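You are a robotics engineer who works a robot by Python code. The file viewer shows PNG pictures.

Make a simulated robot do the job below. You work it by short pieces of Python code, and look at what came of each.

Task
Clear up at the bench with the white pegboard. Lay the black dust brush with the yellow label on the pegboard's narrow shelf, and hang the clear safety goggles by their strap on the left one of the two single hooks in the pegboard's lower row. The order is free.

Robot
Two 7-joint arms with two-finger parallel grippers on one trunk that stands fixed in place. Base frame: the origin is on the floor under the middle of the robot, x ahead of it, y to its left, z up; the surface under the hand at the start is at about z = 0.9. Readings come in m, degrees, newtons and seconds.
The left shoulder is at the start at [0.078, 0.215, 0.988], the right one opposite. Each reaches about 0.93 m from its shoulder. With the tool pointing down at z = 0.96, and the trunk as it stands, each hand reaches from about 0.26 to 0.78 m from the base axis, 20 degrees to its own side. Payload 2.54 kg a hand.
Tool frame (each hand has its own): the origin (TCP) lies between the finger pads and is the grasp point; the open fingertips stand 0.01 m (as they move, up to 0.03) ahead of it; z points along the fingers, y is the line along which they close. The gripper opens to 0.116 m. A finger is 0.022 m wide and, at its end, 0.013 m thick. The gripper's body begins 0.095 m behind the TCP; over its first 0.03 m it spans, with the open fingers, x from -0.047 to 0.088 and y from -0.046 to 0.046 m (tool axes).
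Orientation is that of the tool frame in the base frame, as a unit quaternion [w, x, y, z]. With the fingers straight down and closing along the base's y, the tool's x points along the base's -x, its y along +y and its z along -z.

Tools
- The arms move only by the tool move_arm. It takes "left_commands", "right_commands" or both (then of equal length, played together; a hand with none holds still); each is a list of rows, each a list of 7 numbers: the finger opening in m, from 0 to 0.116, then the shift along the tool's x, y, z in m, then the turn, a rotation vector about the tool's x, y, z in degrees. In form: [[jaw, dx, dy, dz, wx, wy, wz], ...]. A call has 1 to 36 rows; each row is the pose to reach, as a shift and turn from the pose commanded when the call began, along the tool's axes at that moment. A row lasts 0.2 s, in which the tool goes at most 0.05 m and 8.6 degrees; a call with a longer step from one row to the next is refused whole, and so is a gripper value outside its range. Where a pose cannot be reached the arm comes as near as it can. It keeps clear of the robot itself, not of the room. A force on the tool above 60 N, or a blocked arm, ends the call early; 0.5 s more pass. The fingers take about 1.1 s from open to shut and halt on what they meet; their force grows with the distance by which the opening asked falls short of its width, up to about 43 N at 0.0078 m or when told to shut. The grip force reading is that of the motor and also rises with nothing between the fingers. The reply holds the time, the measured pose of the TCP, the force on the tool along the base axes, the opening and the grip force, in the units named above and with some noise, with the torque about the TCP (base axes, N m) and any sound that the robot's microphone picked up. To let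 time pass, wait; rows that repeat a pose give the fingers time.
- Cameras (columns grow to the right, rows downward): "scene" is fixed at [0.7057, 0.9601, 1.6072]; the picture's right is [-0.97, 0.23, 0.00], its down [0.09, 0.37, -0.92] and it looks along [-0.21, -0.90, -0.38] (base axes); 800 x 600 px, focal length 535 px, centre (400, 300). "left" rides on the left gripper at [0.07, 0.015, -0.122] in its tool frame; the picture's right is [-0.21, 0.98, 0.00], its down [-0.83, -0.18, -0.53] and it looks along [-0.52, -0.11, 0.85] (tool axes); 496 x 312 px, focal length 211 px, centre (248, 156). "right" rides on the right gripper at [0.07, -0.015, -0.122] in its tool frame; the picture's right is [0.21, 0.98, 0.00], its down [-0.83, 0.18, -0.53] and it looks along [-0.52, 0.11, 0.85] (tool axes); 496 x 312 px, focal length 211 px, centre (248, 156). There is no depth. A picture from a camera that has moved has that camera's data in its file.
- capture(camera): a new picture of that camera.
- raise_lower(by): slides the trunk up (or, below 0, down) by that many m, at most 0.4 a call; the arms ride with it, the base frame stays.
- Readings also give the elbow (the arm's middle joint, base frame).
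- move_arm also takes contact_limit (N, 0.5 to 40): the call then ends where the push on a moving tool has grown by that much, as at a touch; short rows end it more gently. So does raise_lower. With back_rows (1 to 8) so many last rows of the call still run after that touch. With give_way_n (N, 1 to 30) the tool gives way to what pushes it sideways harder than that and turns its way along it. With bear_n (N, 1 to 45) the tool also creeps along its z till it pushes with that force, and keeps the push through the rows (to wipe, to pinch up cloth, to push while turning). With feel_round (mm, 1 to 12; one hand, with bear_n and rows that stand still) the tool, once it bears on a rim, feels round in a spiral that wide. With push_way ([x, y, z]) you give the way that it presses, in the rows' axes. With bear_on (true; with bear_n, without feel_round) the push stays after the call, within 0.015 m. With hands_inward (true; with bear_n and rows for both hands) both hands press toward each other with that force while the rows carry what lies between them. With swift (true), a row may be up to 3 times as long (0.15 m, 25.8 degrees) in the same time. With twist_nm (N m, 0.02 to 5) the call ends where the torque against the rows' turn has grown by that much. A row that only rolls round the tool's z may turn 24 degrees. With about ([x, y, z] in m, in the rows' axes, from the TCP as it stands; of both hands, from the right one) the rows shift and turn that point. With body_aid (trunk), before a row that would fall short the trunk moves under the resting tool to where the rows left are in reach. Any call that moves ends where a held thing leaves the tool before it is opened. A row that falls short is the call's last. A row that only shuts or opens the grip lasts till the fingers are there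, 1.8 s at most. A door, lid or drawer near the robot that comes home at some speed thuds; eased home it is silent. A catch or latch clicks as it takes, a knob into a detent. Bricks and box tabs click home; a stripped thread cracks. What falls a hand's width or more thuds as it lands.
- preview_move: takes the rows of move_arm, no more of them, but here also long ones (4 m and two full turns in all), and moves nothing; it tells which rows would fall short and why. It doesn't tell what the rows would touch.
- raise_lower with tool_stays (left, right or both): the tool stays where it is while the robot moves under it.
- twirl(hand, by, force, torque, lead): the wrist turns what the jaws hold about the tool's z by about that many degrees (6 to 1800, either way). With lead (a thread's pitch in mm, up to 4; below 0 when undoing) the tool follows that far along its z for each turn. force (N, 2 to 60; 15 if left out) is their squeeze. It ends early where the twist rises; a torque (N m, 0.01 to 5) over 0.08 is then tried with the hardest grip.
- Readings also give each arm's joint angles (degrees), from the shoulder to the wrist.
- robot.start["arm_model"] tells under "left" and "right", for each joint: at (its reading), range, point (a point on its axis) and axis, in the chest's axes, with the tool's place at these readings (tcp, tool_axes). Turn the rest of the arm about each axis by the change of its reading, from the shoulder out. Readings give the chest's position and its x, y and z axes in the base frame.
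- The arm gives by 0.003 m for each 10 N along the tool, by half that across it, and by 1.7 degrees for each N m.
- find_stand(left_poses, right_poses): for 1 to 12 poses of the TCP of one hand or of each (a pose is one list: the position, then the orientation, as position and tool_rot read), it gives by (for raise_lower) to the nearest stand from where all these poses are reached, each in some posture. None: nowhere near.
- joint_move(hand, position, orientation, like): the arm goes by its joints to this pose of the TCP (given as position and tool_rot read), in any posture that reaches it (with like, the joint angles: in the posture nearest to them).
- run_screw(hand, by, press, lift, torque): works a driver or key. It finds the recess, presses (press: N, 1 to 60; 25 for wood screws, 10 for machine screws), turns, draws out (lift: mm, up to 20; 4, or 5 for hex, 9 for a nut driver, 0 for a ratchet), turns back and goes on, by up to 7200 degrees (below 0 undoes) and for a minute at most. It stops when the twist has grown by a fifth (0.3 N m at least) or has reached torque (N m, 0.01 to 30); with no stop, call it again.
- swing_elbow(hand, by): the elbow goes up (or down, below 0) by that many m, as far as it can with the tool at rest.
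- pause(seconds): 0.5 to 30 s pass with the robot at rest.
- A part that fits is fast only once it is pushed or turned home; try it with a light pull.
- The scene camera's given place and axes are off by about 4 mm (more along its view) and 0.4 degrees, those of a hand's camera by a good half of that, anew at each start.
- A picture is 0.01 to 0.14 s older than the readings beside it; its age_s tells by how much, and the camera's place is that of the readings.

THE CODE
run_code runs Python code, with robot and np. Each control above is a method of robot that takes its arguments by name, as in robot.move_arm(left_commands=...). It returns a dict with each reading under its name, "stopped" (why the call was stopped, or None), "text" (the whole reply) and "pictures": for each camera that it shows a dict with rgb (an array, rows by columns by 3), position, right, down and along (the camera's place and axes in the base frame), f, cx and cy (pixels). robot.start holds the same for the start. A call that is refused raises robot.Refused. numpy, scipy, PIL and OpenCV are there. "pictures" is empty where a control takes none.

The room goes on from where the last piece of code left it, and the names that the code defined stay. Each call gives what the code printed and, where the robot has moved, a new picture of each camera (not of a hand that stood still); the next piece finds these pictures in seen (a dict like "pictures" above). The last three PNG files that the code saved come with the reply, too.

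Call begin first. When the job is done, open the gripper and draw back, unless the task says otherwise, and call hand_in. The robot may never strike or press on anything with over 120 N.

Request:
begin()

```text
The code runs in /workdir/runs/start0.
time_s: 0.0
left_position: [0.3557, 0.2141, 1.1453]
left_tool_rot: [0.0, 0.001, 1.0, 0.0]
left_contact_force: [-0.5, 0.0, 0.0]
left_torque: [0.0, 0.03, 0.02]
left_grip_width: 0.1161
left_grasp_force: 0.1
left_joint angles: [-7.1, 138.9, 50.7, 98.6, -32.3, 108.0, -134.7]
left_elbow: [0.1251, 0.4321, 1.2596]
right_position: [0.3556, -0.2153, 1.1259]
right_tool_rot: [0.001, 0.0, 1.0, 0.0]
right_contact_force: [0.6, 0.0, -1.3]
right_torque: [0.0, 0.01, 0.03]
right_grip_width: 0.1159
right_grasp_force: 0.1
right_joint angles: [-6.3, 138.0, 48.7, 102.3, -32.7, 105.1, -134.6]
right_elbow: [0.1225, -0.436, 1.2556]
trunk travel left (down, up): [-0.225, 0.064]
chest position: [0.0475, 0.0004, 0.9879]
chest axes: [[1.0, 0.0, 0.0], [0.0, 1.0, 0.0], [0.0, 0.0, 1.0]]
at 0 s; pictures: scene, right, left
```

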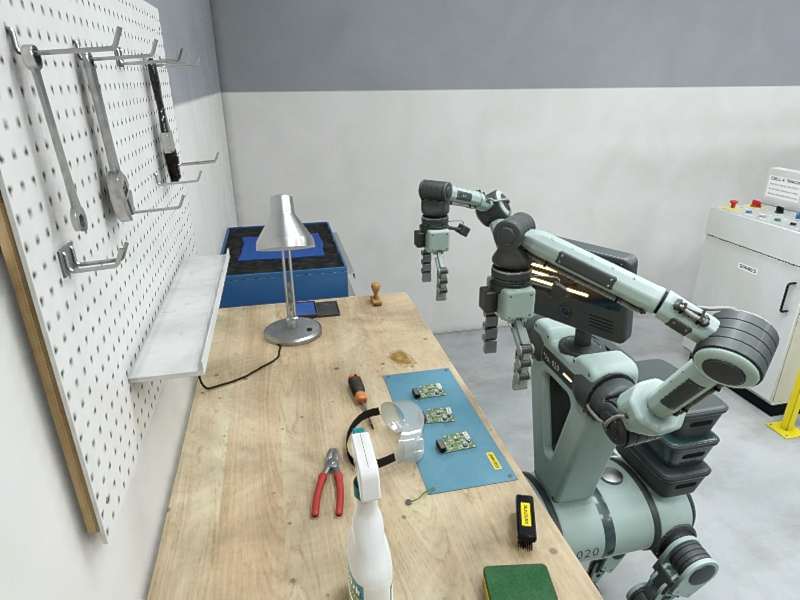

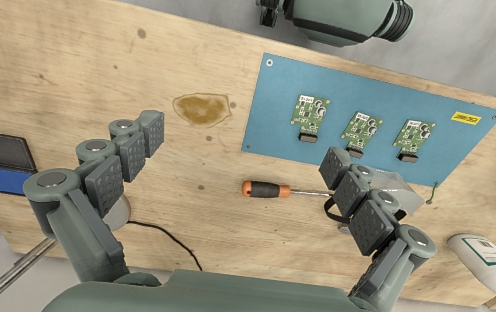

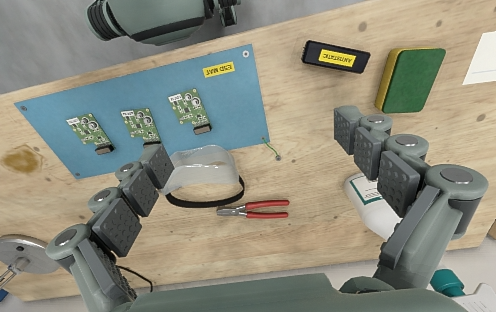

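```python
from PIL import Image
import cv2
S=robot.start
print(S.keys())
print(S['text'])
print(S['arm_model'])
P0=S['pictures']
for k,v in P0.items():
    print(k,{a:b for a,b in v.items() if a!='rgb'})
def crop(p,box,s,name):
    im=Image.fromarray(np.asarray(p['rgb']).astype(np.uint8)).crop(box)
    im=im.resize((int(im.width*s),int(im.height*s)),Image.BICUBIC)
    im.save(name)
crop(P0['scene'],(0,0,300,420),3,'a.png')
crop(P0['scene'],(290,350,590,600),4,'b.png')
crop(P0['left'],(0,0,496,312),3,'c.png')
```

```text
dict_keys(['stopped', 'text', 'time_s', 'left_position', 'left_tool_rot', 'left_contact_force', 'left_torque', 'left_grip_width', 'left_grasp_force', 'left_joint angles', 'left_elbow', 'right_position', 'right_tool_rot', 'right_contact_force', 'right_torque', 'right_grip_width', 'right_grasp_force', 'right_joint angles', 'right_elbow', 'trunk travel left (down, up)', 'chest position', 'chest axes', 'pictures', 'arm_model'])
time_s: 0.0
left_position: [0.3557, 0.2141, 1.1453]
left_tool_rot: [0.0, 0.001, 1.0, 0.0]
left_contact_force: [-0.5, 0.0, 0.0]
left_torque: [0.0, 0.03, 0.02]
left_grip_width: 0.1161
left_grasp_force: 0.1
left_joint angles: [-7.1, 138.9, 50.7, 98.6, -32.3, 108.0, -134.7]
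left_elbow: [0.1251, 0.4321, 1.2596]
right_position: [0.3556, -0.2153, 1.1259]
right_tool_rot: [0.001, 0.0, 1.0, 0.0]
right_contact_force: [0.6, 0.0, -1.3]
right_torque: [0.0, 0.01, 0.03]
right_grip_width: 0.1159
right_grasp_force: 0.1
right_joint angles: [-6.3, 138.0, 48.7, 102.3, -32.7, 105.1, -134.6]
right_elbow: [0.1225, -0.436, 1.2556]
trunk travel left (down, up): [-0.225, 0.064]
chest position: [0.0475, 0.0004, 0.9879]
chest axes: [[1.0, 0.0, 0.0], [0.0, 1.0, 0.0], [0.0, 0.0, 1.0]]
{'left': {'at': [-7.08, 138.91, 50.72, 98.64, -32.32, 108.02, -134.74], 'range': [[-66.0, 170.0], [-23.0, 147.0], [-147.0, 147.0], [2.0, 144.0], [-164.0, 164.0], [-115.0, 115.0], [-172.0, 172.0]], 'point': [[0.03, 0.1506, 0.0], [0.03, 0.215, 0.0], [0.0398, 0.284, 0.0785], [0.0763, 0.4334, 0.2703], [0.153, 0.3711, 0.3201], [0.3077, 0.2149, 0.3917], [0.3077, 0.2149, 0.3367]], 'axis': [[0.0, -1.0, 0.0], [0.9924, 0.0, -0.1232], [-0.0928, -0.6573, -0.7479], [0.717, 0.4771, -0.5083], [-0.6691, 0.6756, -0.3097], [0.7105, 0.7037, 0.0001], [-0.0003, 0.0001, 1.0]], 'slides': [False, False, False, False, False, False, False], 'tcp': [0.3078, 0.2149, 0.1567], 'tool_axes': [[-1.0, 0.0002, -0.0003], [0.0002, 1.0, -0.0001], [0.0003, -0.0001, -1.0]]}, 'right': {'at': [-6.27, 137.95, 48.66, 102.31, -32.72, 105.06, -134.56], 'range': [[-66.0, 170.0], [-23.0, 147.0], [-147.0, 147.0], [2.0, 144.0], [-164.0, 164.0], [-115.0, 115.0], [-172.0, 172.0]], 'point': [[0.03, -0.1506, 0.0], [0.03, -0.215, 0.0], [0.0385, -0.2853, 0.0775], [0.0726, -0.4383, 0.2669], [0.151, -0.3742, 0.3115], [0.3077, -0.2152, 0.3717], [0.3078, -0.2152, 0.3167]], 'axis': [[0.0, -1.0, 0.0], [-0.994, 0.0, 0.1093], [0.0812, -0.6697, 0.7381], [-0.6979, 0.4905, 0.5218], [0.6779, 0.6875, 0.2604], [-0.7121, 0.7021, 0.0], [0.0004, 0.0003, -1.0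]], 'slides': [False, False, False, False, False, False, False], 'tcp': [0.3078, -0.2151, 0.1367], 'tool_axes': [[-1.0, 0.0007, -0.0004], [0.0007, 1.0, 0.0003], [0.0004, 0.0003, -1.0]]}}
scene {'position': array([0.7057, 0.9601, 1.6072]), 'right': array([-0.9726,  0.2325,  0.    ]), 'down': array([ 0.0885,  0.3701, -0.9248]), 'along': array([-0.215 , -0.8994, -0.3805]), 'f': 534.9, 'cx': 400.0, 'cy': 300.0, 'age_s': 0.039}
right {'position': array([ 0.2852, -0.2311,  1.2469]), 'right': array([-2.145e-01,  9.767e-01, -1.000e-04]), 'down': array([0.8249, 0.1811, 0.5356]), 'along': array([ 0.5231,  0.1148, -0.8445]), 'f': 210.7, 'cx': 248.0, 'cy': 156.0, 'age_s': 0.037}
left {'position': array([0.2858, 0.2309, 1.2661]), 'right': array([2.140e-01, 9.769e-01, 3.000e-04]), 'down': array([ 0.8254, -0.181 ,  0.5346]), 'along': array([ 0.5223, -0.1141, -0.8451]), 'f': 210.7, 'cx': 248.0, 'cy': 156.0, 'age_s': 0.026}
at 0 s; pictures: a.png, b.png, c.png
```

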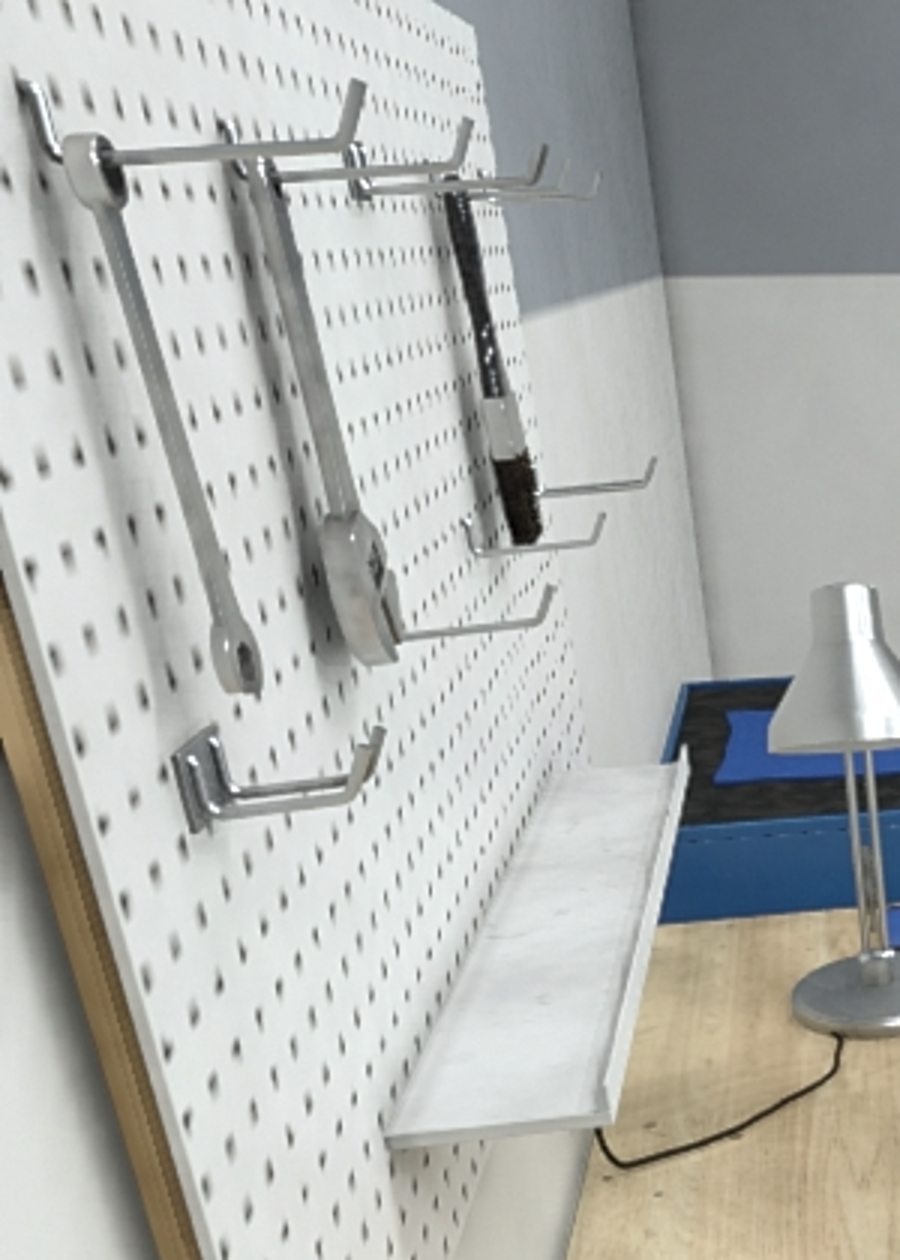

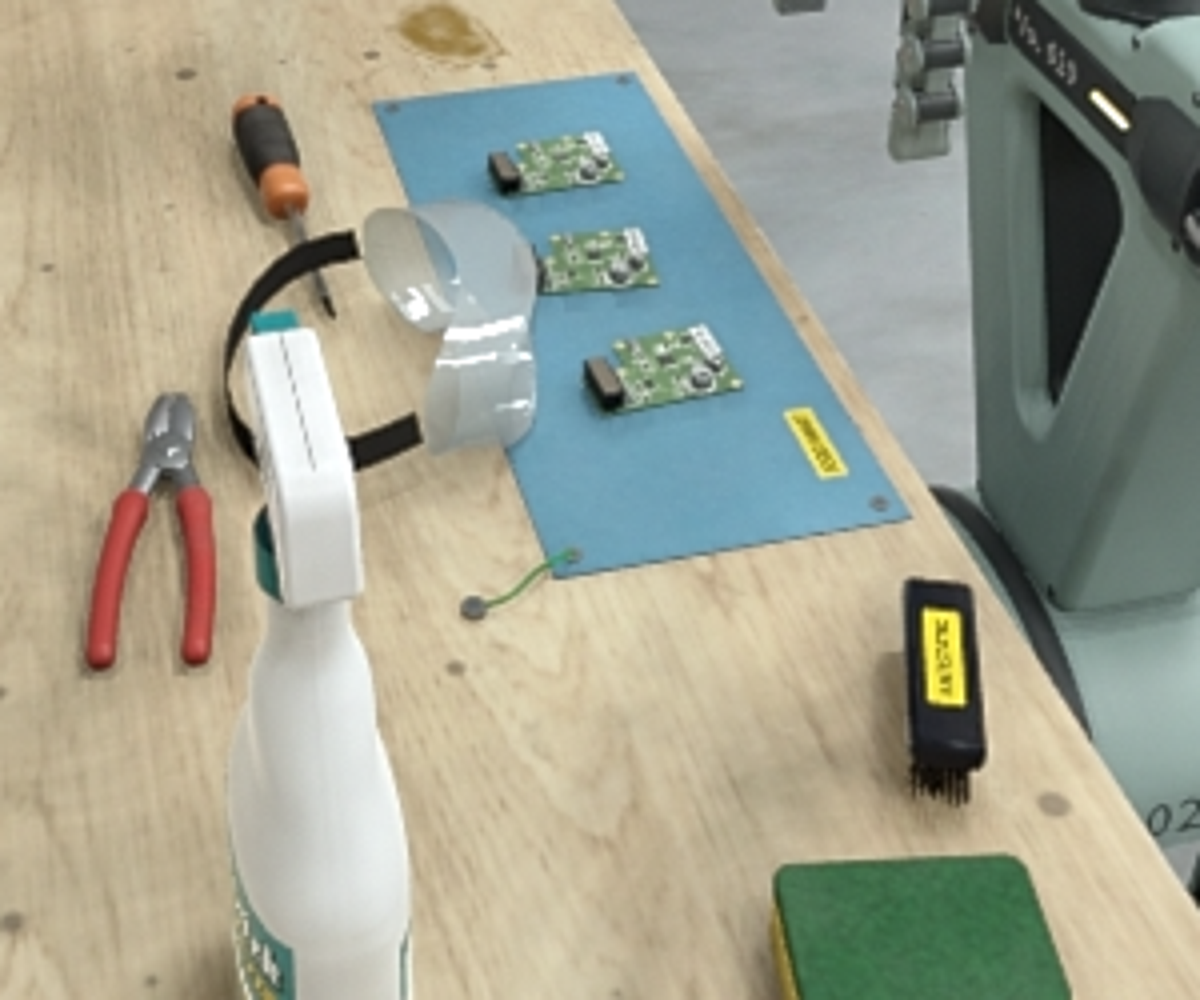

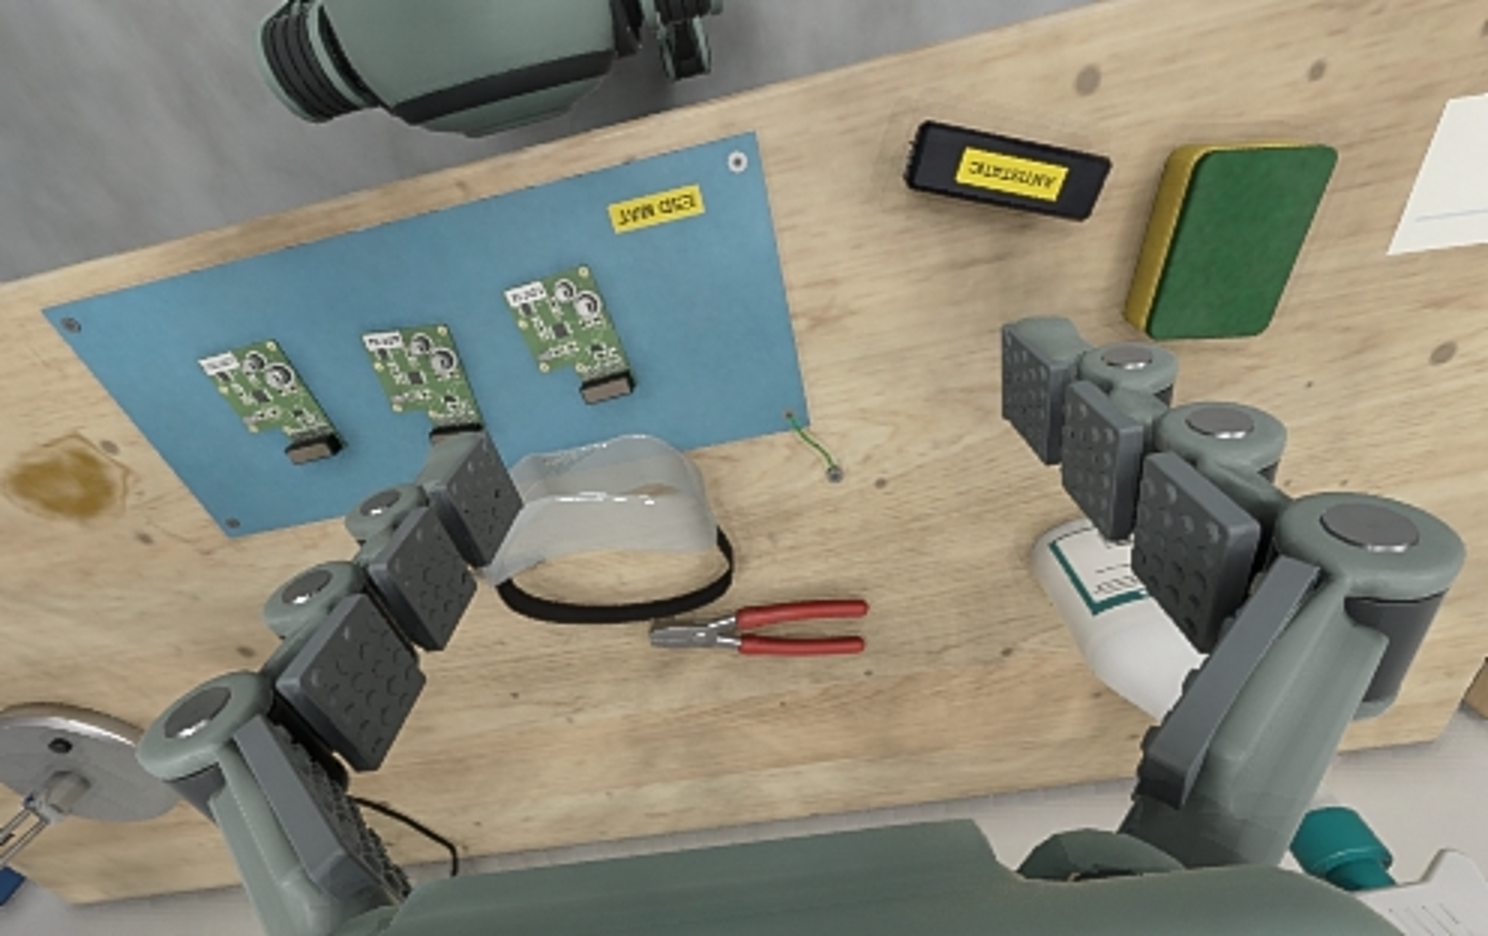

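```python
from scipy.spatial.transform import Rotation as R
np.set_printoptions(precision=4,suppress=True,linewidth=160)
def ray(p,u,v):
    d=np.array(p['along'])+np.array(p['right'])*(u-p['cx'])/p['f']+np.array(p['down'])*(v-p['cy'])/p['f']
    return np.array(p['position']),d/np.linalg.norm(d)
def tri(*obs):
    A=np.zeros((3,3));b=np.zeros(3)
    rs=[ray(*o) for o in obs]
    for o,d in rs:
        M=np.eye(3)-np.outer(d,d);A+=M;b+=M@o
    x=np.linalg.solve(A,b)
    return x,[round(float(np.linalg.norm(np.cross(x-o,d))),4) for o,d in rs]
def onpl(p,u,v,ax,val):
    o,d=ray(p,u,v);t=(val-o[ax])/d[ax];return o+t*d
def proj(p,x):
    d=np.array(x)-np.array(p['position'])
    z=d@np.array(p['along'])
    return np.array([p['cx']+p['f']*(d@np.array(p['right']))/z,p['cy']+p['f']*(d@np.array(p['down']))/z])
sc,l0,r0=P0['scene'],P0['left'],P0['right']
B=lambda u,v:(sc,290+u/4,350+v/4)
C=lambda u,v:(l0,u/3,v/3)
print('mat corner',tri(B(910,518),C(755,132)))
print('mat corner2',tri(B(555,577),C(808,428)))
print('mat corner3',tri(B(373,102),C(231,537),(r0,242,151)))
print('mat corner4',tri(B(633,72),C(42,309),(r0,263,53)))
print('label c',tri(B(944,657),C(1012,174)))
print('brush corners',tri(B(970,581),C(925,120)),tri(B(906,580),C(905,185)),tri(B(985,762),C(1110,160)),tri(B(912,765),C(1085,220)))
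print('pliers',tri(B(100,665),C(865,645)),tri(B(197,660),C(868,608)))
for uv in [(129,382),(204,373),(228,255),(186,256)]:
    print(uv,[onpl(sc,*uv,0,x) for x in (0.75,0.8,0.85,0.9)])
print('table back', onpl(sc,148,598,2,.9),onpl(sc,198,380,2,.9),onpl(l0,1440/3,738/3,2,.9),onpl(l0,60/3,905/3,2,.9))
```

```text
mat corner (array([0.3095, 0.2327, 0.9155]), [0.004, 0.004])
mat corner2 (array([0.4799, 0.2308, 0.9152]), [0.0024, 0.0024])
mat corner3 (array([ 0.4801, -0.194 ,  0.9138]), [0.0075, 0.008, 0.0057])
mat corner4 (array([ 0.3105, -0.197 ,  0.9104]), [0.011, 0.0069, 0.0082])
label c (array([0.3494, 0.3452, 0.9463]), [0.0039, 0.0039])
brush corners (array([0.3188, 0.3074, 0.9458]), [0.0038, 0.0038]) (array([0.344 , 0.2973, 0.9432]), [0.0041, 0.0041]) (array([0.3545, 0.3928, 0.9389]), [0.0041, 0.0041]) (array([0.3809, 0.3845, 0.9356]), [0.0038, 0.0038])
pliers (array([0.6831, 0.2419, 0.9184]), [0.0001, 0.0001]) (array([0.6427, 0.2489, 0.9189]), [0.0001, 0.0001])
(129, 382) [array([0.75  , 0.814 , 1.5278]), array([0.8   , 0.6492, 1.4381]), array([0.85  , 0.4844, 1.3485]), array([0.9   , 0.3195, 1.2589])]
(204, 373) [array([0.75  , 0.6905, 1.4609]), array([0.8   , 0.3861, 1.2958]), array([0.85  , 0.0818, 1.1307]), array([ 0.9   , -0.2226,  0.9656])]
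(228, 255) [array([0.75  , 0.4669, 1.4587]), array([ 0.8   , -0.0897,  1.2911]), array([ 0.85  , -0.6464,  1.1235]), array([ 0.9   , -1.203 ,  0.9559])]
(186, 256) [array([0.75  , 0.6885, 1.5264]), array([0.8   , 0.3819, 1.4351]), array([0.85  , 0.0754, 1.3439]), array([ 0.9   , -0.2312,  1.2527])]
table back [0.9366 0.3263 0.9   ] [ 0.9313 -0.3101  0.9   ] [0.9453 0.7561 0.9   ] [ 0.9485 -0.7665  0.9   ]
at 0 s; pictures: none, as the robot has not moved
```

```python
last=dict(S)
def q2R(q): return R.from_quat([q[1],q[2],q[3],q[0]])
def R2q(r):
    x,y,z,w=r.as_quat();return [float(w),float(x),float(y),float(z)]
def pose(h): return np.array(last[h+'_position']),q2R(last[h+'_tool_rot'])
jaw={'left':0.116,'right':0.116}
def axesR(z,x=None,y=None):
    z=np.array(z,float);z/=np.linalg.norm(z)
    if x is not None:
        x=np.array(x,float);x-=z*(x@z);x/=np.linalg.norm(x);y=np.cross(z,x)
    else:
        y=np.array(y,float);y-=z*(y@z);y/=np.linalg.norm(y);x=np.cross(y,z)
    return R.from_matrix(np.c_[x,y,z])
R0=axesR([0,0,-1],x=[-1,0,0])
def rot(ax,deg): 
    ax=np.array({'x':[1,0,0],'y':[0,1,0],'z':[0,0,1]}.get(ax,ax) if isinstance(ax,str) else ax,float)
    return R.from_rotvec(ax/np.linalg.norm(ax)*np.radians(deg))
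def mkrows(h,wps,step=0.03,ang=6,j=None,n=None):
    p0,r0_=pose(h);rows=[];pc,rc=p0,r0_
    j=jaw[h] if j is None else j
    for (p,r) in wps:
        p=np.array(p,float);r=rc if r is None else r
        dv=(rc.inv()*r).as_rotvec()
        k=n or max(1,int(np.ceil(max(np.linalg.norm(p-pc)/step,np.degrees(np.linalg.norm(dv))/ang))))
        for i in range(1,k+1):
            pi=pc+(p-pc)*i/k;ri=rc*R.from_rotvec(dv*i/k)
            rows.append([float(j)]+[float(a) for a in r0_.inv().apply(pi-p0)]+[float(a) for a in np.degrees((r0_.inv()*ri).as_rotvec())])
        pc,rc=p,r
    return rows
def upd(res):
    for k,v in res.items():
        if k!='pictures': last[k]=v
    return res
def show(h):
    p,r=pose(h);m=r.as_matrix()
    print(h,'p',p,'x',m[:,0].round(3),'z',m[:,2].round(3),'F',last[h+'_contact_force'],'T',last[h+'_torque'],'w',last[h+'_grip_width'],'gf',last[h+'_grasp_force'],'q',last[h+'_joint angles'],'elb',last[h+'_elbow'])
def go(h,wps,step=0.03,ang=6,j=None,hold=0,**kw):
    if j is not None: jaw[h]=j
    rows=mkrows(h,wps,step,ang)
    rows+= [rows[-1]]*hold
    res=upd(robot.move_arm(**{h+'_commands':rows},**kw))
    if res['stopped']: print('STOPPED',res['stopped'])
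    extra=[l for l in res['text'].split('\n') if not l.startswith(('left_','right_','time_s','trunk','chest'))]
    if extra: print(extra)
    show(h);return res
def prev(h,wps,step=0.05,ang=8.5):
    rows=mkrows(h,wps,step,ang)
    res=robot.preview_move(**{h+'_commands':rows});print(len(rows),res['text']);return res
Rl=rot('y',-60)*R0
print(Rl.as_matrix())
prev('left',[([0.52,0.18,1.32],Rl)])
prev('right',[([0.52,-0.12,1.36],Rl)])
```

```text
[[-0.5    0.     0.866]
 [ 0.     1.     0.   ]
 [-0.866  0.    -0.5  ]]
8 every row is in reach
8 right hand would fall short: row 7, 8 (row 7: joint 2 at its end (1 is at the shoulder); short by 0.018 m and 3.0 degrees; another posture of the arm reaches the last pose; with body_aid the robot looks for a place from which the rows are in reach)
at 0 s; pictures: scene
```

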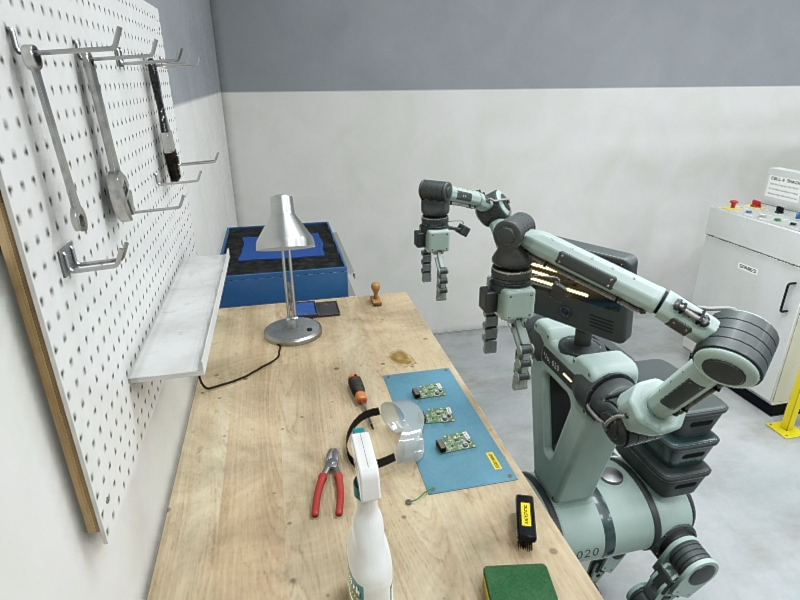

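```python
res=go('left',[([0.52,0.18,1.32],Rl)],hold=2)
print(res['pictures'].keys())
L1=robot.capture(camera='left')['pictures']['left']
Image.fromarray(np.rot90(L1['rgb'],2)).resize((1488,936),Image.BICUBIC).save('a.png')
prev('right',[([0.52,-0.2,1.28],Rl)])
```

```text
["left joints allow a turn about the tool's z of: [40.0, -300.0]"]
left p [0.5181 0.1814 1.3218] x [-0.498  0.004 -0.867] z [ 0.867 -0.    -0.498] F [0.0, -0.2, 0.1] T [-0.02, 0.0, 0.03] w 0.1161 gf 0.1 q [-8.3, 142.7, 62.0, 91.6, -72.8, 75.6, -132.4] elb [0.1275, 0.4123, 1.2718]
dict_keys([])
8 every row is in reach
at 3 s; pictures: scene, left, a.png
```

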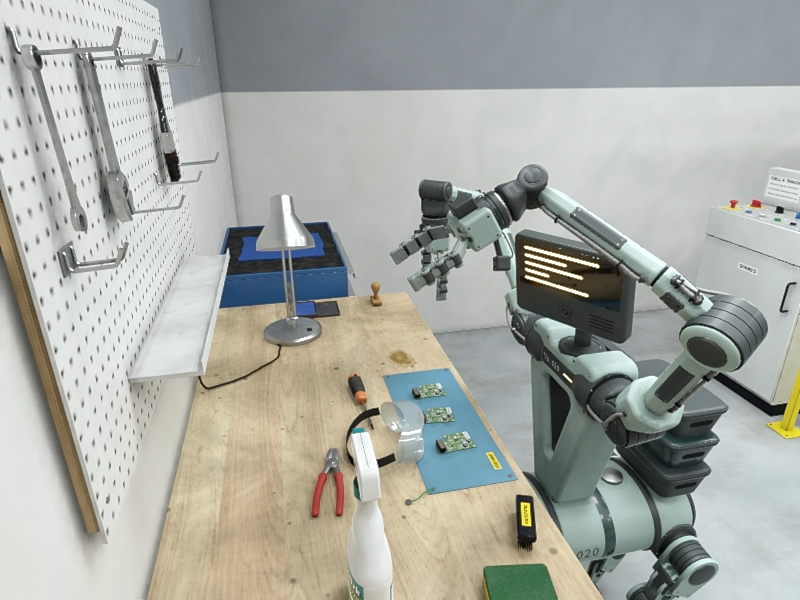

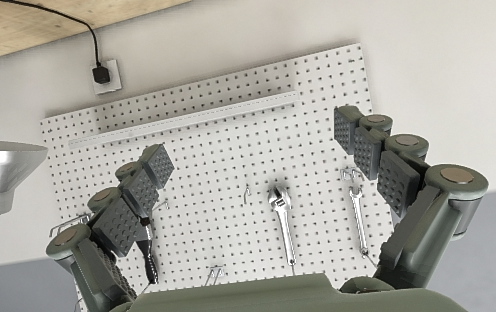

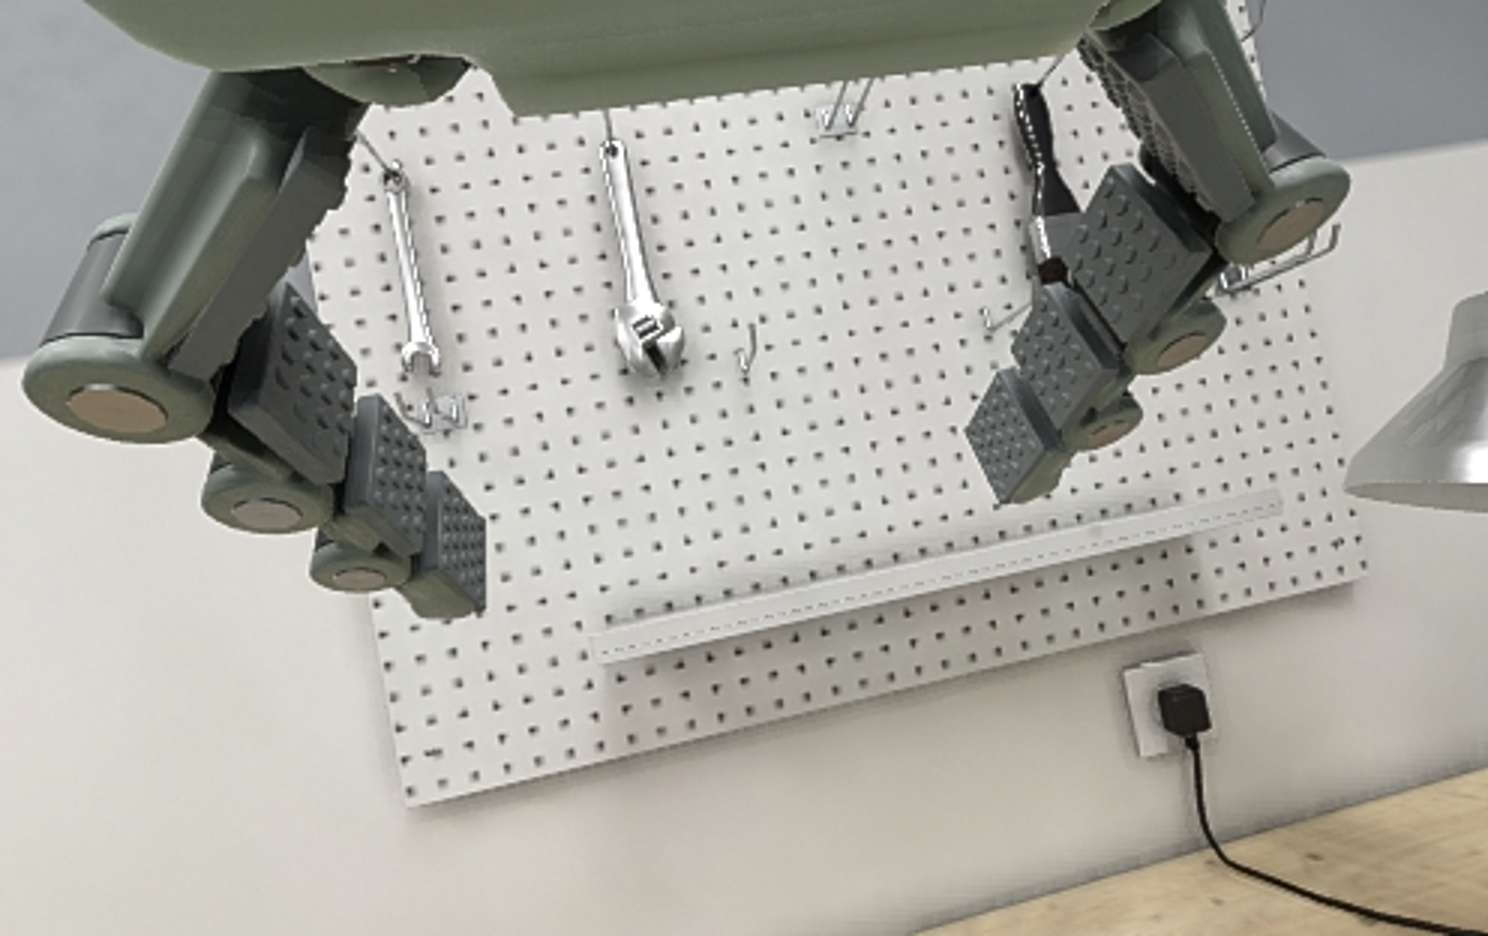

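```python
A=lambda u,v:(sc,u/3,v/3)
D=lambda u,v:(L1,496-u/3,312-v/3)
print('hook tip',tri(A(553,588),D(752,325)))
print('hook bend',tri(A(543,621),D(753,350)))
print('shelf fl top',tri(A(607,1083),D(592,637)))
print('shelf fl bot',tri(A(612,1125),D(598,664)))
print('shelf fr top',tri(A(686,745),D(1278,489)))
print('board bl',tri((sc,107,543),D(408,806)))
res=go('right',[([0.52,-0.2,1.28],Rl)],hold=2)
R1=robot.capture(camera='right')['pictures']['right']
Image.fromarray(np.rot90(R1['rgb'],2)).resize((1488,936),Image.BICUBIC).save('a.png')
```

```text
hook tip (array([0.8341, 0.1162, 1.4428]), [0.0055, 0.0055])
hook bend (array([0.8409, 0.1177, 1.4264]), [0.006, 0.006])
shelf fl top (array([0.8187, 0.2663, 1.2453]), [0.004, 0.004])
shelf fl bot (array([0.8196, 0.2664, 1.2252]), [0.0024, 0.0024])
shelf fr top (array([ 0.8126, -0.2553,  1.2498]), [0.0066, 0.0066])
board bl (array([0.9193, 0.4462, 1.1254]), [0.0022, 0.0022])
["right joints allow a turn about the tool's z of: [300.0, -40.0]"]
right p [ 0.5187 -0.1982  1.2787] x [-0.5   -0.003 -0.866] z [ 0.866  0.002 -0.5  ] F [0.6, -0.6, -0.1] T [-0.03, 0.01, 0.01] w 0.1159 gf 0.1 q [-3.5, 139.1, 53.7, 100.4, -72.6, 69.4, -130.3] elb [0.1061, -0.43, 1.2648]
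at 6 s; pictures: scene, right, a.png
```

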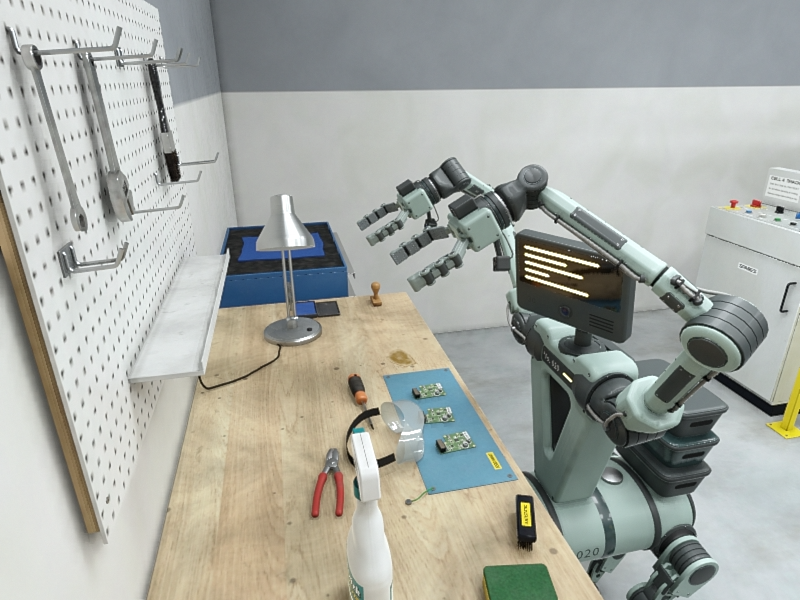

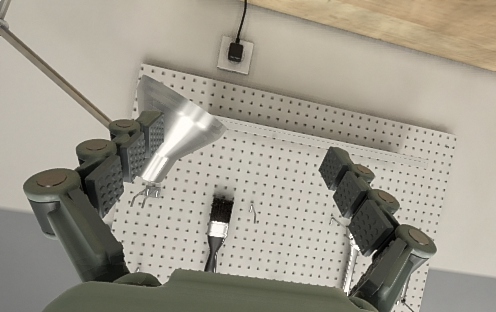

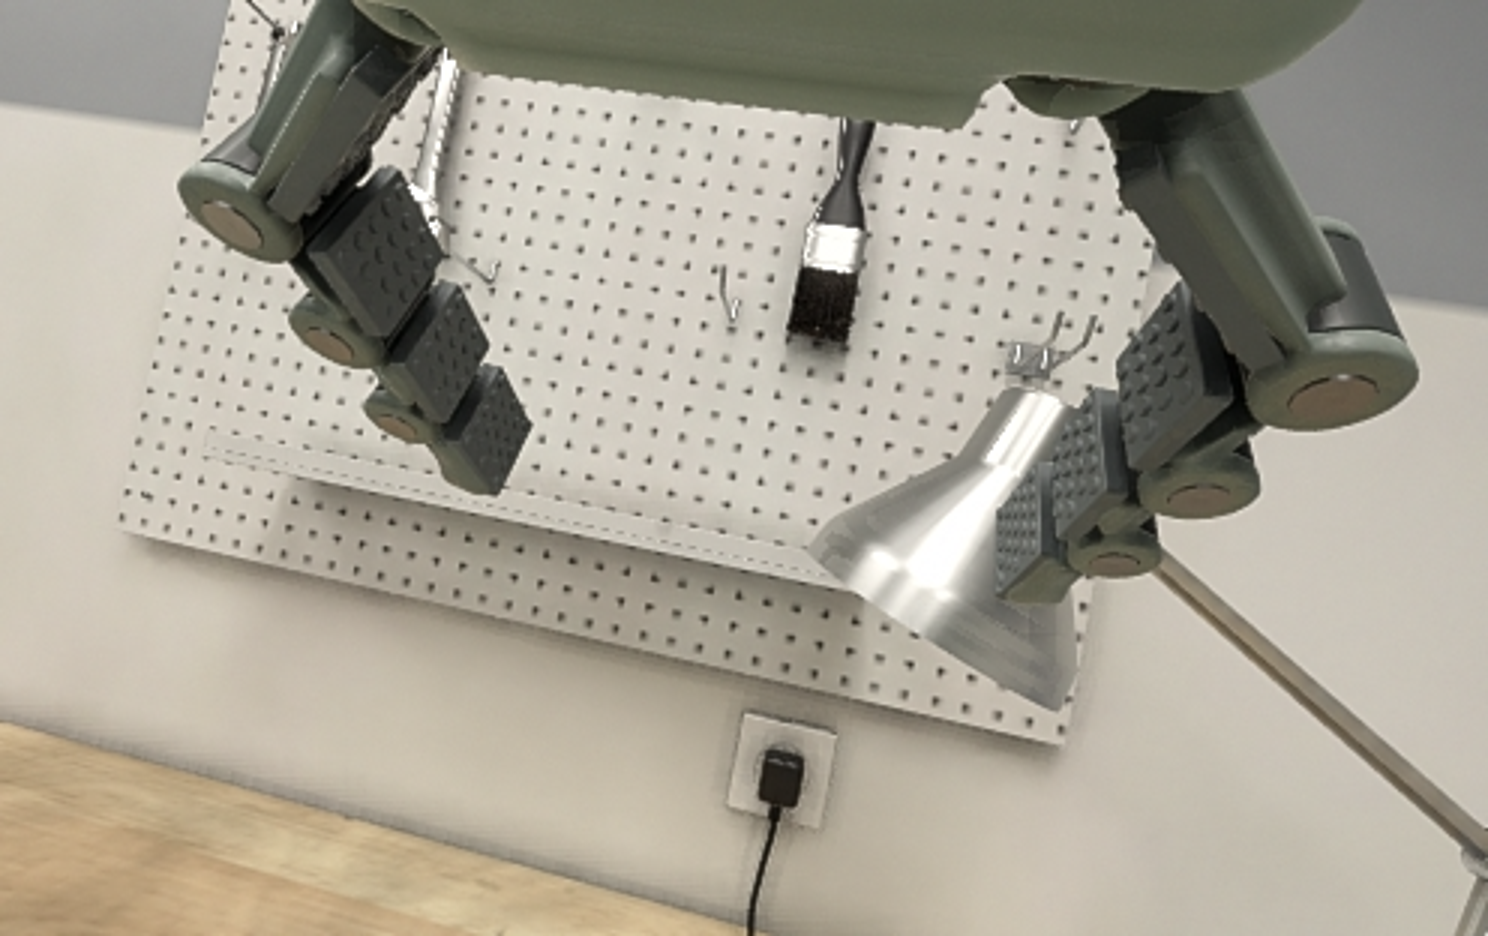

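```python
E=lambda u,v:(R1,496-u/3,312-v/3)
print('board bl L/R',tri(E(120,530),D(408,806)))
print('board br L/R',tri(E(1063,747),D(1368,574)))
print('hook root L/R',tri(E(490,281),D(745,372)))
print('shelf fl bot L/R',tri(E(206,457),D(598,664)))
print('lamp top',tri(E(1040,392),(sc,281,196)), 'lamp rim',tri(E(810,548),D(1345,487)))
go('right',[([0.38,-0.22,1.16],R0)],hold=1)
go('left',[([0.50,0.15,1.2],R0),([0.53,0.11,1.08],R0)],hold=2)
G1=robot.capture(camera='left')['pictures']['left']
crop(G1,(0,0,496,312),3,'a.png')
```

```text
board bl L/R (array([0.9335, 0.4537, 1.1203]), [0.002, 0.002])
board br L/R (array([ 0.926 , -0.4458,  1.124 ]), [0.001, 0.001])
hook root L/R (array([0.9217, 0.1162, 1.4214]), [0.0015, 0.0015])
shelf fl bot L/R (array([0.8321, 0.2693, 1.2216]), [0.0014, 0.0014])
lamp top (array([ 0.6871, -0.3084,  1.3546]), [0.0038, 0.0038]) lamp rim (array([ 0.7323, -0.2154,  1.2525]), [0.0019, 0.0019])
["right joints allow a turn about the tool's z of: [310.0, -40.0]"]
right p [ 0.3822 -0.2217  1.1586] x [-1.     0.006  0.   ] z [ 0.     0.002 -1.   ] F [-0.4, 0.9, 0.1] T [-0.05, -0.01, 0.03] w 0.1159 gf 0.0 q [-11.0, 140.8, 52.0, 92.0, -34.6, 110.2, -137.3] elb [0.1449, -0.4243, 1.2611]
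['left hand out of reach, approached as far as the arm can: row 5 (row 5: joint 2 at its end (1 is at the shoulder); short by 0.004 m and 2.0 degrees)', "left joints allow a turn about the tool's z of: [40.0, -300.0]"]
left p [0.5126 0.1696 1.2683] x [-0.824 -0.008 -0.567] z [ 0.567  0.002 -0.824] F [0.1, 0.2, 0.1] T [-0.01, 0.02, -0.02] w 0.1161 gf 0.0 q [-33.6, 146.5, 91.8, 77.4, -74.8, 107.2, -133.0] elb [0.2446, 0.3921, 1.2434]
at 10 s; pictures: scene, right, left, a.png
```

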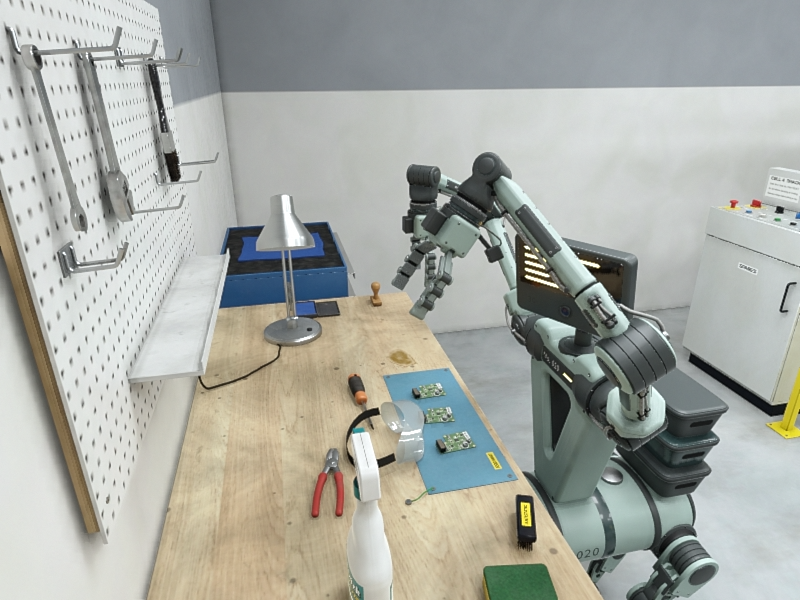

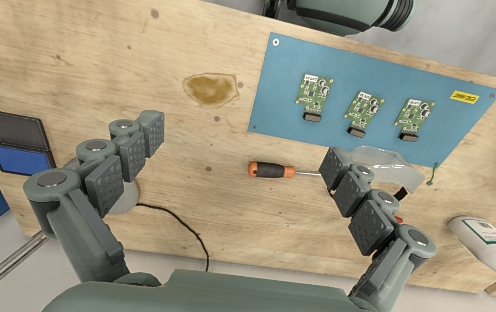

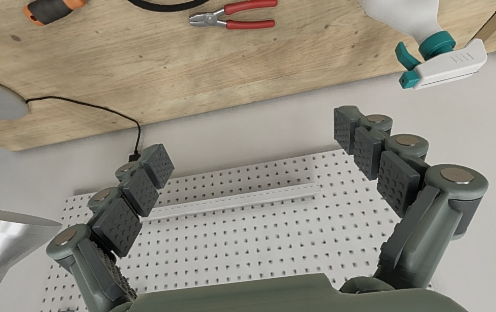

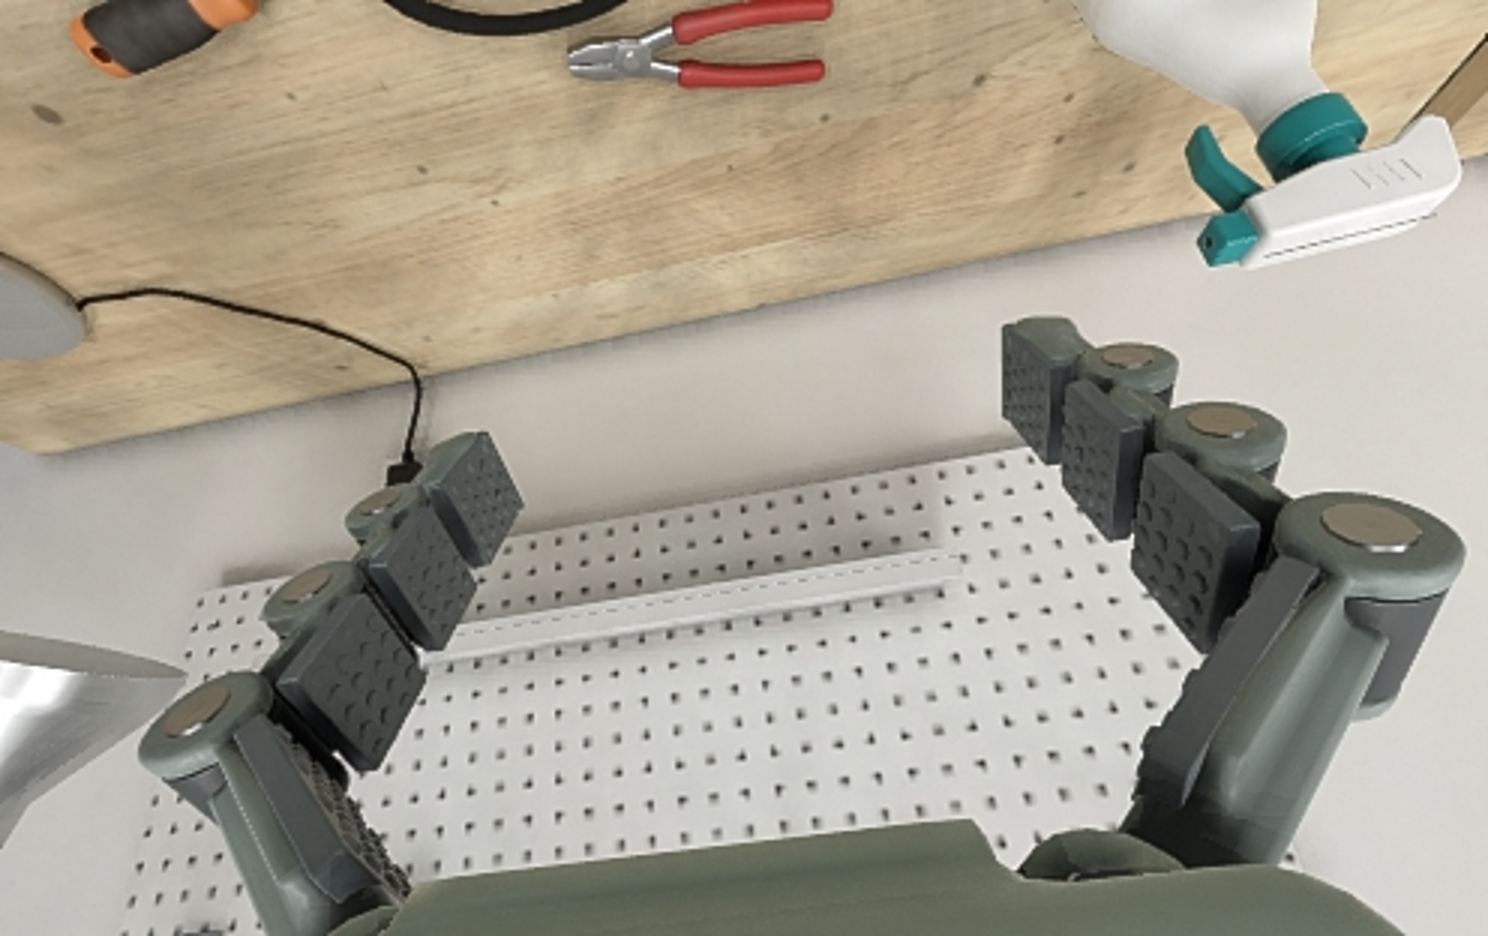

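```python
G0=G1
_go=go
def go(h,wps,step=0.03,ang=6,j=None,hold=0,force=False,**kw):
    rows=mkrows(h,wps,step,ang,j=j)
    t=robot.preview_move(**{h+'_commands':rows})['text']
    if 'every row is in reach' not in t and not force:
        print('NOT RUN:',t);raise RuntimeError('preview')
    return _go(h,wps,step,ang,j,hold,**kw)
r=upd(robot.raise_lower(by=0.06));print(r['text'])
Rc=pose('left')[1]
prev('left',[([0.52,0.15,1.2],Rc),([0.53,0.11,1.08],R0)])
```

```text
time_s: 10.9
left_position: [0.5148, 0.1695, 1.3292]
left_tool_rot: [0.297, -0.004, 0.955, 0.0]
left_contact_force: [-0.8, -0.6, 1.0]
left_torque: [0.0, 0.03, -0.02]
left_grip_width: 0.1161
left_grasp_force: 0.0
left_joint angles: [-33.7, 146.7, 92.0, 77.2, -74.9, 107.3, -133.0]
left_elbow: [0.2457, 0.3902, 1.298]
right_position: [0.3815, -0.2211, 1.2185]
right_tool_rot: [0.0, 0.003, 1.0, 0.001]
right_contact_force: [0.2, 1.1, 0.8]
right_torque: [-0.03, 0.03, -0.02]
right_grip_width: 0.1159
right_grasp_force: 0.0
right_joint angles: [-11.5, 140.5, 52.9, 92.1, -34.9, 110.5, -136.8]
right_elbow: [0.1472, -0.4265, 1.3207]
trunk travel left (down, up): [-0.285, 0.004]
chest position: [0.0482, 0.0, 1.048]
chest axes: [[1.0, 0.0, -0.0003], [0.0, 1.0, 0.0001], [0.0003, -0.0001, 1.0]]
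8 left hand would fall short: row 8 (row 8: joint 2 at its end (1 is at the shoulder); short by 0.025 m and 7.0 degrees; another posture of the arm reaches the last pose; with body_aid the robot looks for a place from which the rows are in reach)
at 11 s; pictures: scene, right, left
```

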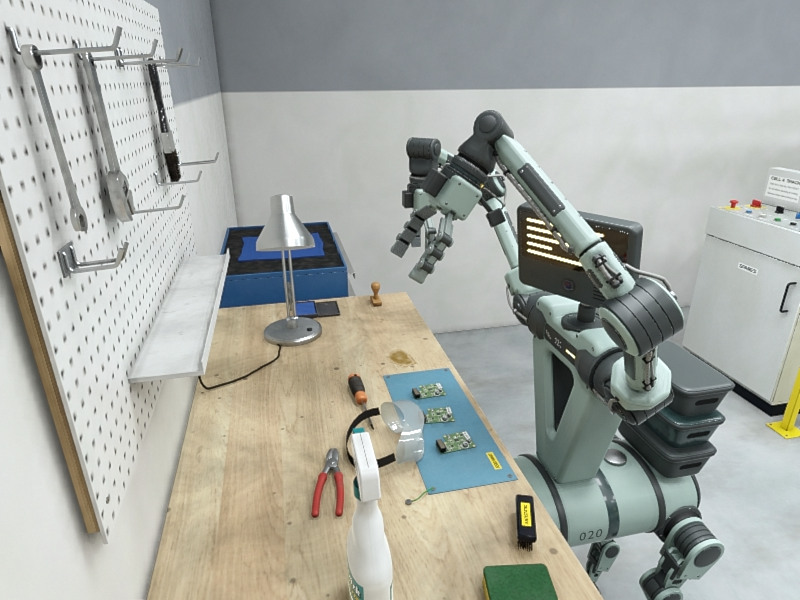

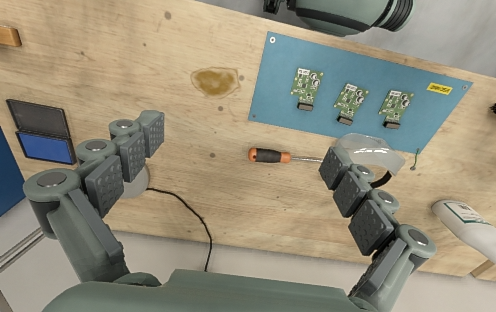

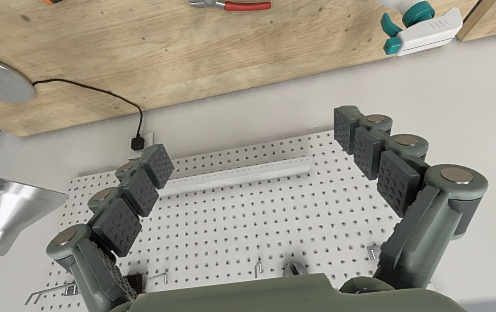

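```python
from scipy.optimize import least_squares
AM=S['arm_model']
def fk(h,q,chest=None,pts=False):
    m=AM[h];Rm=np.eye(3);t=np.zeros(3);P=[]
    for i in range(7):
        a=np.array(m['axis'][i]);p=np.array(m['point'][i])
        P.append(Rm@p+t)
        Ri=cv2.Rodrigues(a/np.linalg.norm(a)*np.radians(q[i]-m['at'][i]))[0]
        t=Rm@(p-Ri@p)+t;Rm=Rm@Ri
    c=np.array(last['chest position'] if chest is None else chest)
    pos=Rm@np.array(m['tcp'])+t+c
    Rt=Rm@np.array(m['tool_axes']).T
    if pts: return pos,Rt,np.array(P)+c
    return pos,Rt
print(fk('left',last['left_joint angles'],pts=True),pose('left')[0],pose('left')[1].as_matrix())
def ik(h,p,r,q0,chest=None,wm=0.02):
    rg=np.array(AM[h]['range']);Rt=r.as_matrix();mid=rg.mean(1);hw=(rg[:,1]-rg[:,0])/2
    def f(q,w):
        pp,RR=fk(h,q,chest)
        e=cv2.Rodrigues(Rt.T@RR)[0].ravel()
        return np.r_[(pp-p)*10,e*2,w*((q-mid)/hw)**4]
    s=least_squares(f,np.clip(q0,rg[:,0]+.1,rg[:,1]-.1),bounds=(rg[:,0],rg[:,1]),args=(wm,),x_scale=50,max_nfev=80)
    pp,RR,P=fk(h,s.x,chest,True)
    err=np.linalg.norm(pp-p)+0.2*np.linalg.norm(cv2.Rodrigues(Rt.T@RR)[0])
    return s.x,err,min((s.x-rg[:,0]).min(),(rg[:,1]-s.x).min()),P[3]
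def iks(h,p,r,chest=None,n=12,pr=True):
    rg=np.array(AM[h]['range']);rs=np.random.RandomState(0);out=[]
    for k in range(n):
        q0=np.array(last[h+'_joint angles']) if k==0 else rg[:,0]+rs.rand(7)*(rg[:,1]-rg[:,0])
        q,e,mg,el=ik(h,np.array(p,float),r,q0,chest)
        if e<0.003 and not any(np.abs(q-o[0]).max()<15 for o in out): out.append((q,e,mg,el))
    if pr:
        for o in out: print('   ',o[0].round(0),'margin %.0f'%o[2],'elbow',o[3].round(2))
        if not out: print('    none')
    return out
flip=rot('z',180)
import time
t0=time.time()
for nm,p,r in [('above goggles',[0.53,0.11,1.08],R0),('goggles grasp',[0.57,0.18,0.95],R0),('hang',[0.86,0.18,1.37],rot('y',-90)*R0),('shelf camdown',[0.88,0.2,1.26],rot('y',-65)*R0),('shelf camup',[0.88,0.2,1.26],rot('y',-65)*R0*flip)]:
    print(nm);iks('left',p,r,n=8)
print(time.time()-t0)
```

```text
(array([0.5136, 0.1693, 1.3292]), array([[-0.8226, -0.0067,  0.5686],
       [-0.0082,  1.    ,  0.    ],
       [-0.5686, -0.0046, -0.8226]]), array([[0.0782, 0.1506, 1.048 ],
       [0.0782, 0.215 , 1.048 ],
       [0.1269, 0.2726, 1.121 ],
       [0.246 , 0.3905, 1.3009],
       [0.2942, 0.3295, 1.3796],
       [0.38  , 0.1693, 1.5225],
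       [0.4112, 0.1693, 1.4773]])) [0.5148 0.1695 1.3292] [[-0.8236 -0.0076  0.5671]
 [-0.0076  1.      0.0024]
 [-0.5671 -0.0024 -0.8236]]
above goggles
    [ 133.   29. -108.   85.  -54.   98. -127.] margin 17 elbow [0.31 0.37 1.26]
goggles grasp
    [ -54.  144.   60.   91.  -61.   84. -135.] margin 3 elbow [0.32 0.41 1.21]
    [ 117.   40. -106.   91.  -70.   91. -131.] margin 24 elbow [0.33 0.42 1.17]
hang
    [100.  13. -38.  53.  21. -55.  24.] margin 36 elbow [0.41 0.28 1.12]
    [115.  22. -78.  53.  43. -46.  44.] margin 45 elbow [0.38 0.33 1.19]
    [138. -23. 133.  53. 101.  22. 126.] margin 0 elbow [0.31 0.09 1.28]
    [ 126.   22. -103.   53. -124.   37. -126.] margin 40 elbow [0.35 0.33 1.24]
    [ 95.   1. -10.  53.   3. -57.   9.] margin 24 elbow [0.43 0.22 1.1 ]
shelf camdown
    [108.  15. -58.  38.  49. -64.  20.] margin 36 elbow [0.4  0.29 1.16]
    [113.  17. -75.  38.  62. -60.  23.] margin 36 elbow [0.39 0.3  1.19]
    [113. -19.  73.  38. 117.  60. 160.] margin 4 elbow [0.39 0.12 1.18]
    [123. -19. 106.  38.  89.  50. 157.] margin 4 elbow [0.36 0.12 1.23]
    [ 119.   17.  -95.   38. -100.   54. -155.] margin 17 elbow [0.38 0.3  1.21]
    [104.  11. -39.  38.  33. -68.  15.] margin 34 elbow [0.41 0.27 1.14]
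    [101.   6. -24.  38.  20. -71.  10.] margin 29 elbow [0.42 0.25 1.13]
shelf camup
    [ 118.   17.  -89.   37. -105.   56.   25.] margin 35 elbow [0.38 0.3  1.21]
    [105. -15.  45.  38. -40. -67. 166.] margin 6 elbow [0.41 0.14 1.15]
    [ 118.   17.  -90.   38.   75.  -56. -155.] margin 17 elbow [0.38 0.3  1.21]
14.471308469772339
at 11 s; pictures: none, as the robot has not moved
```

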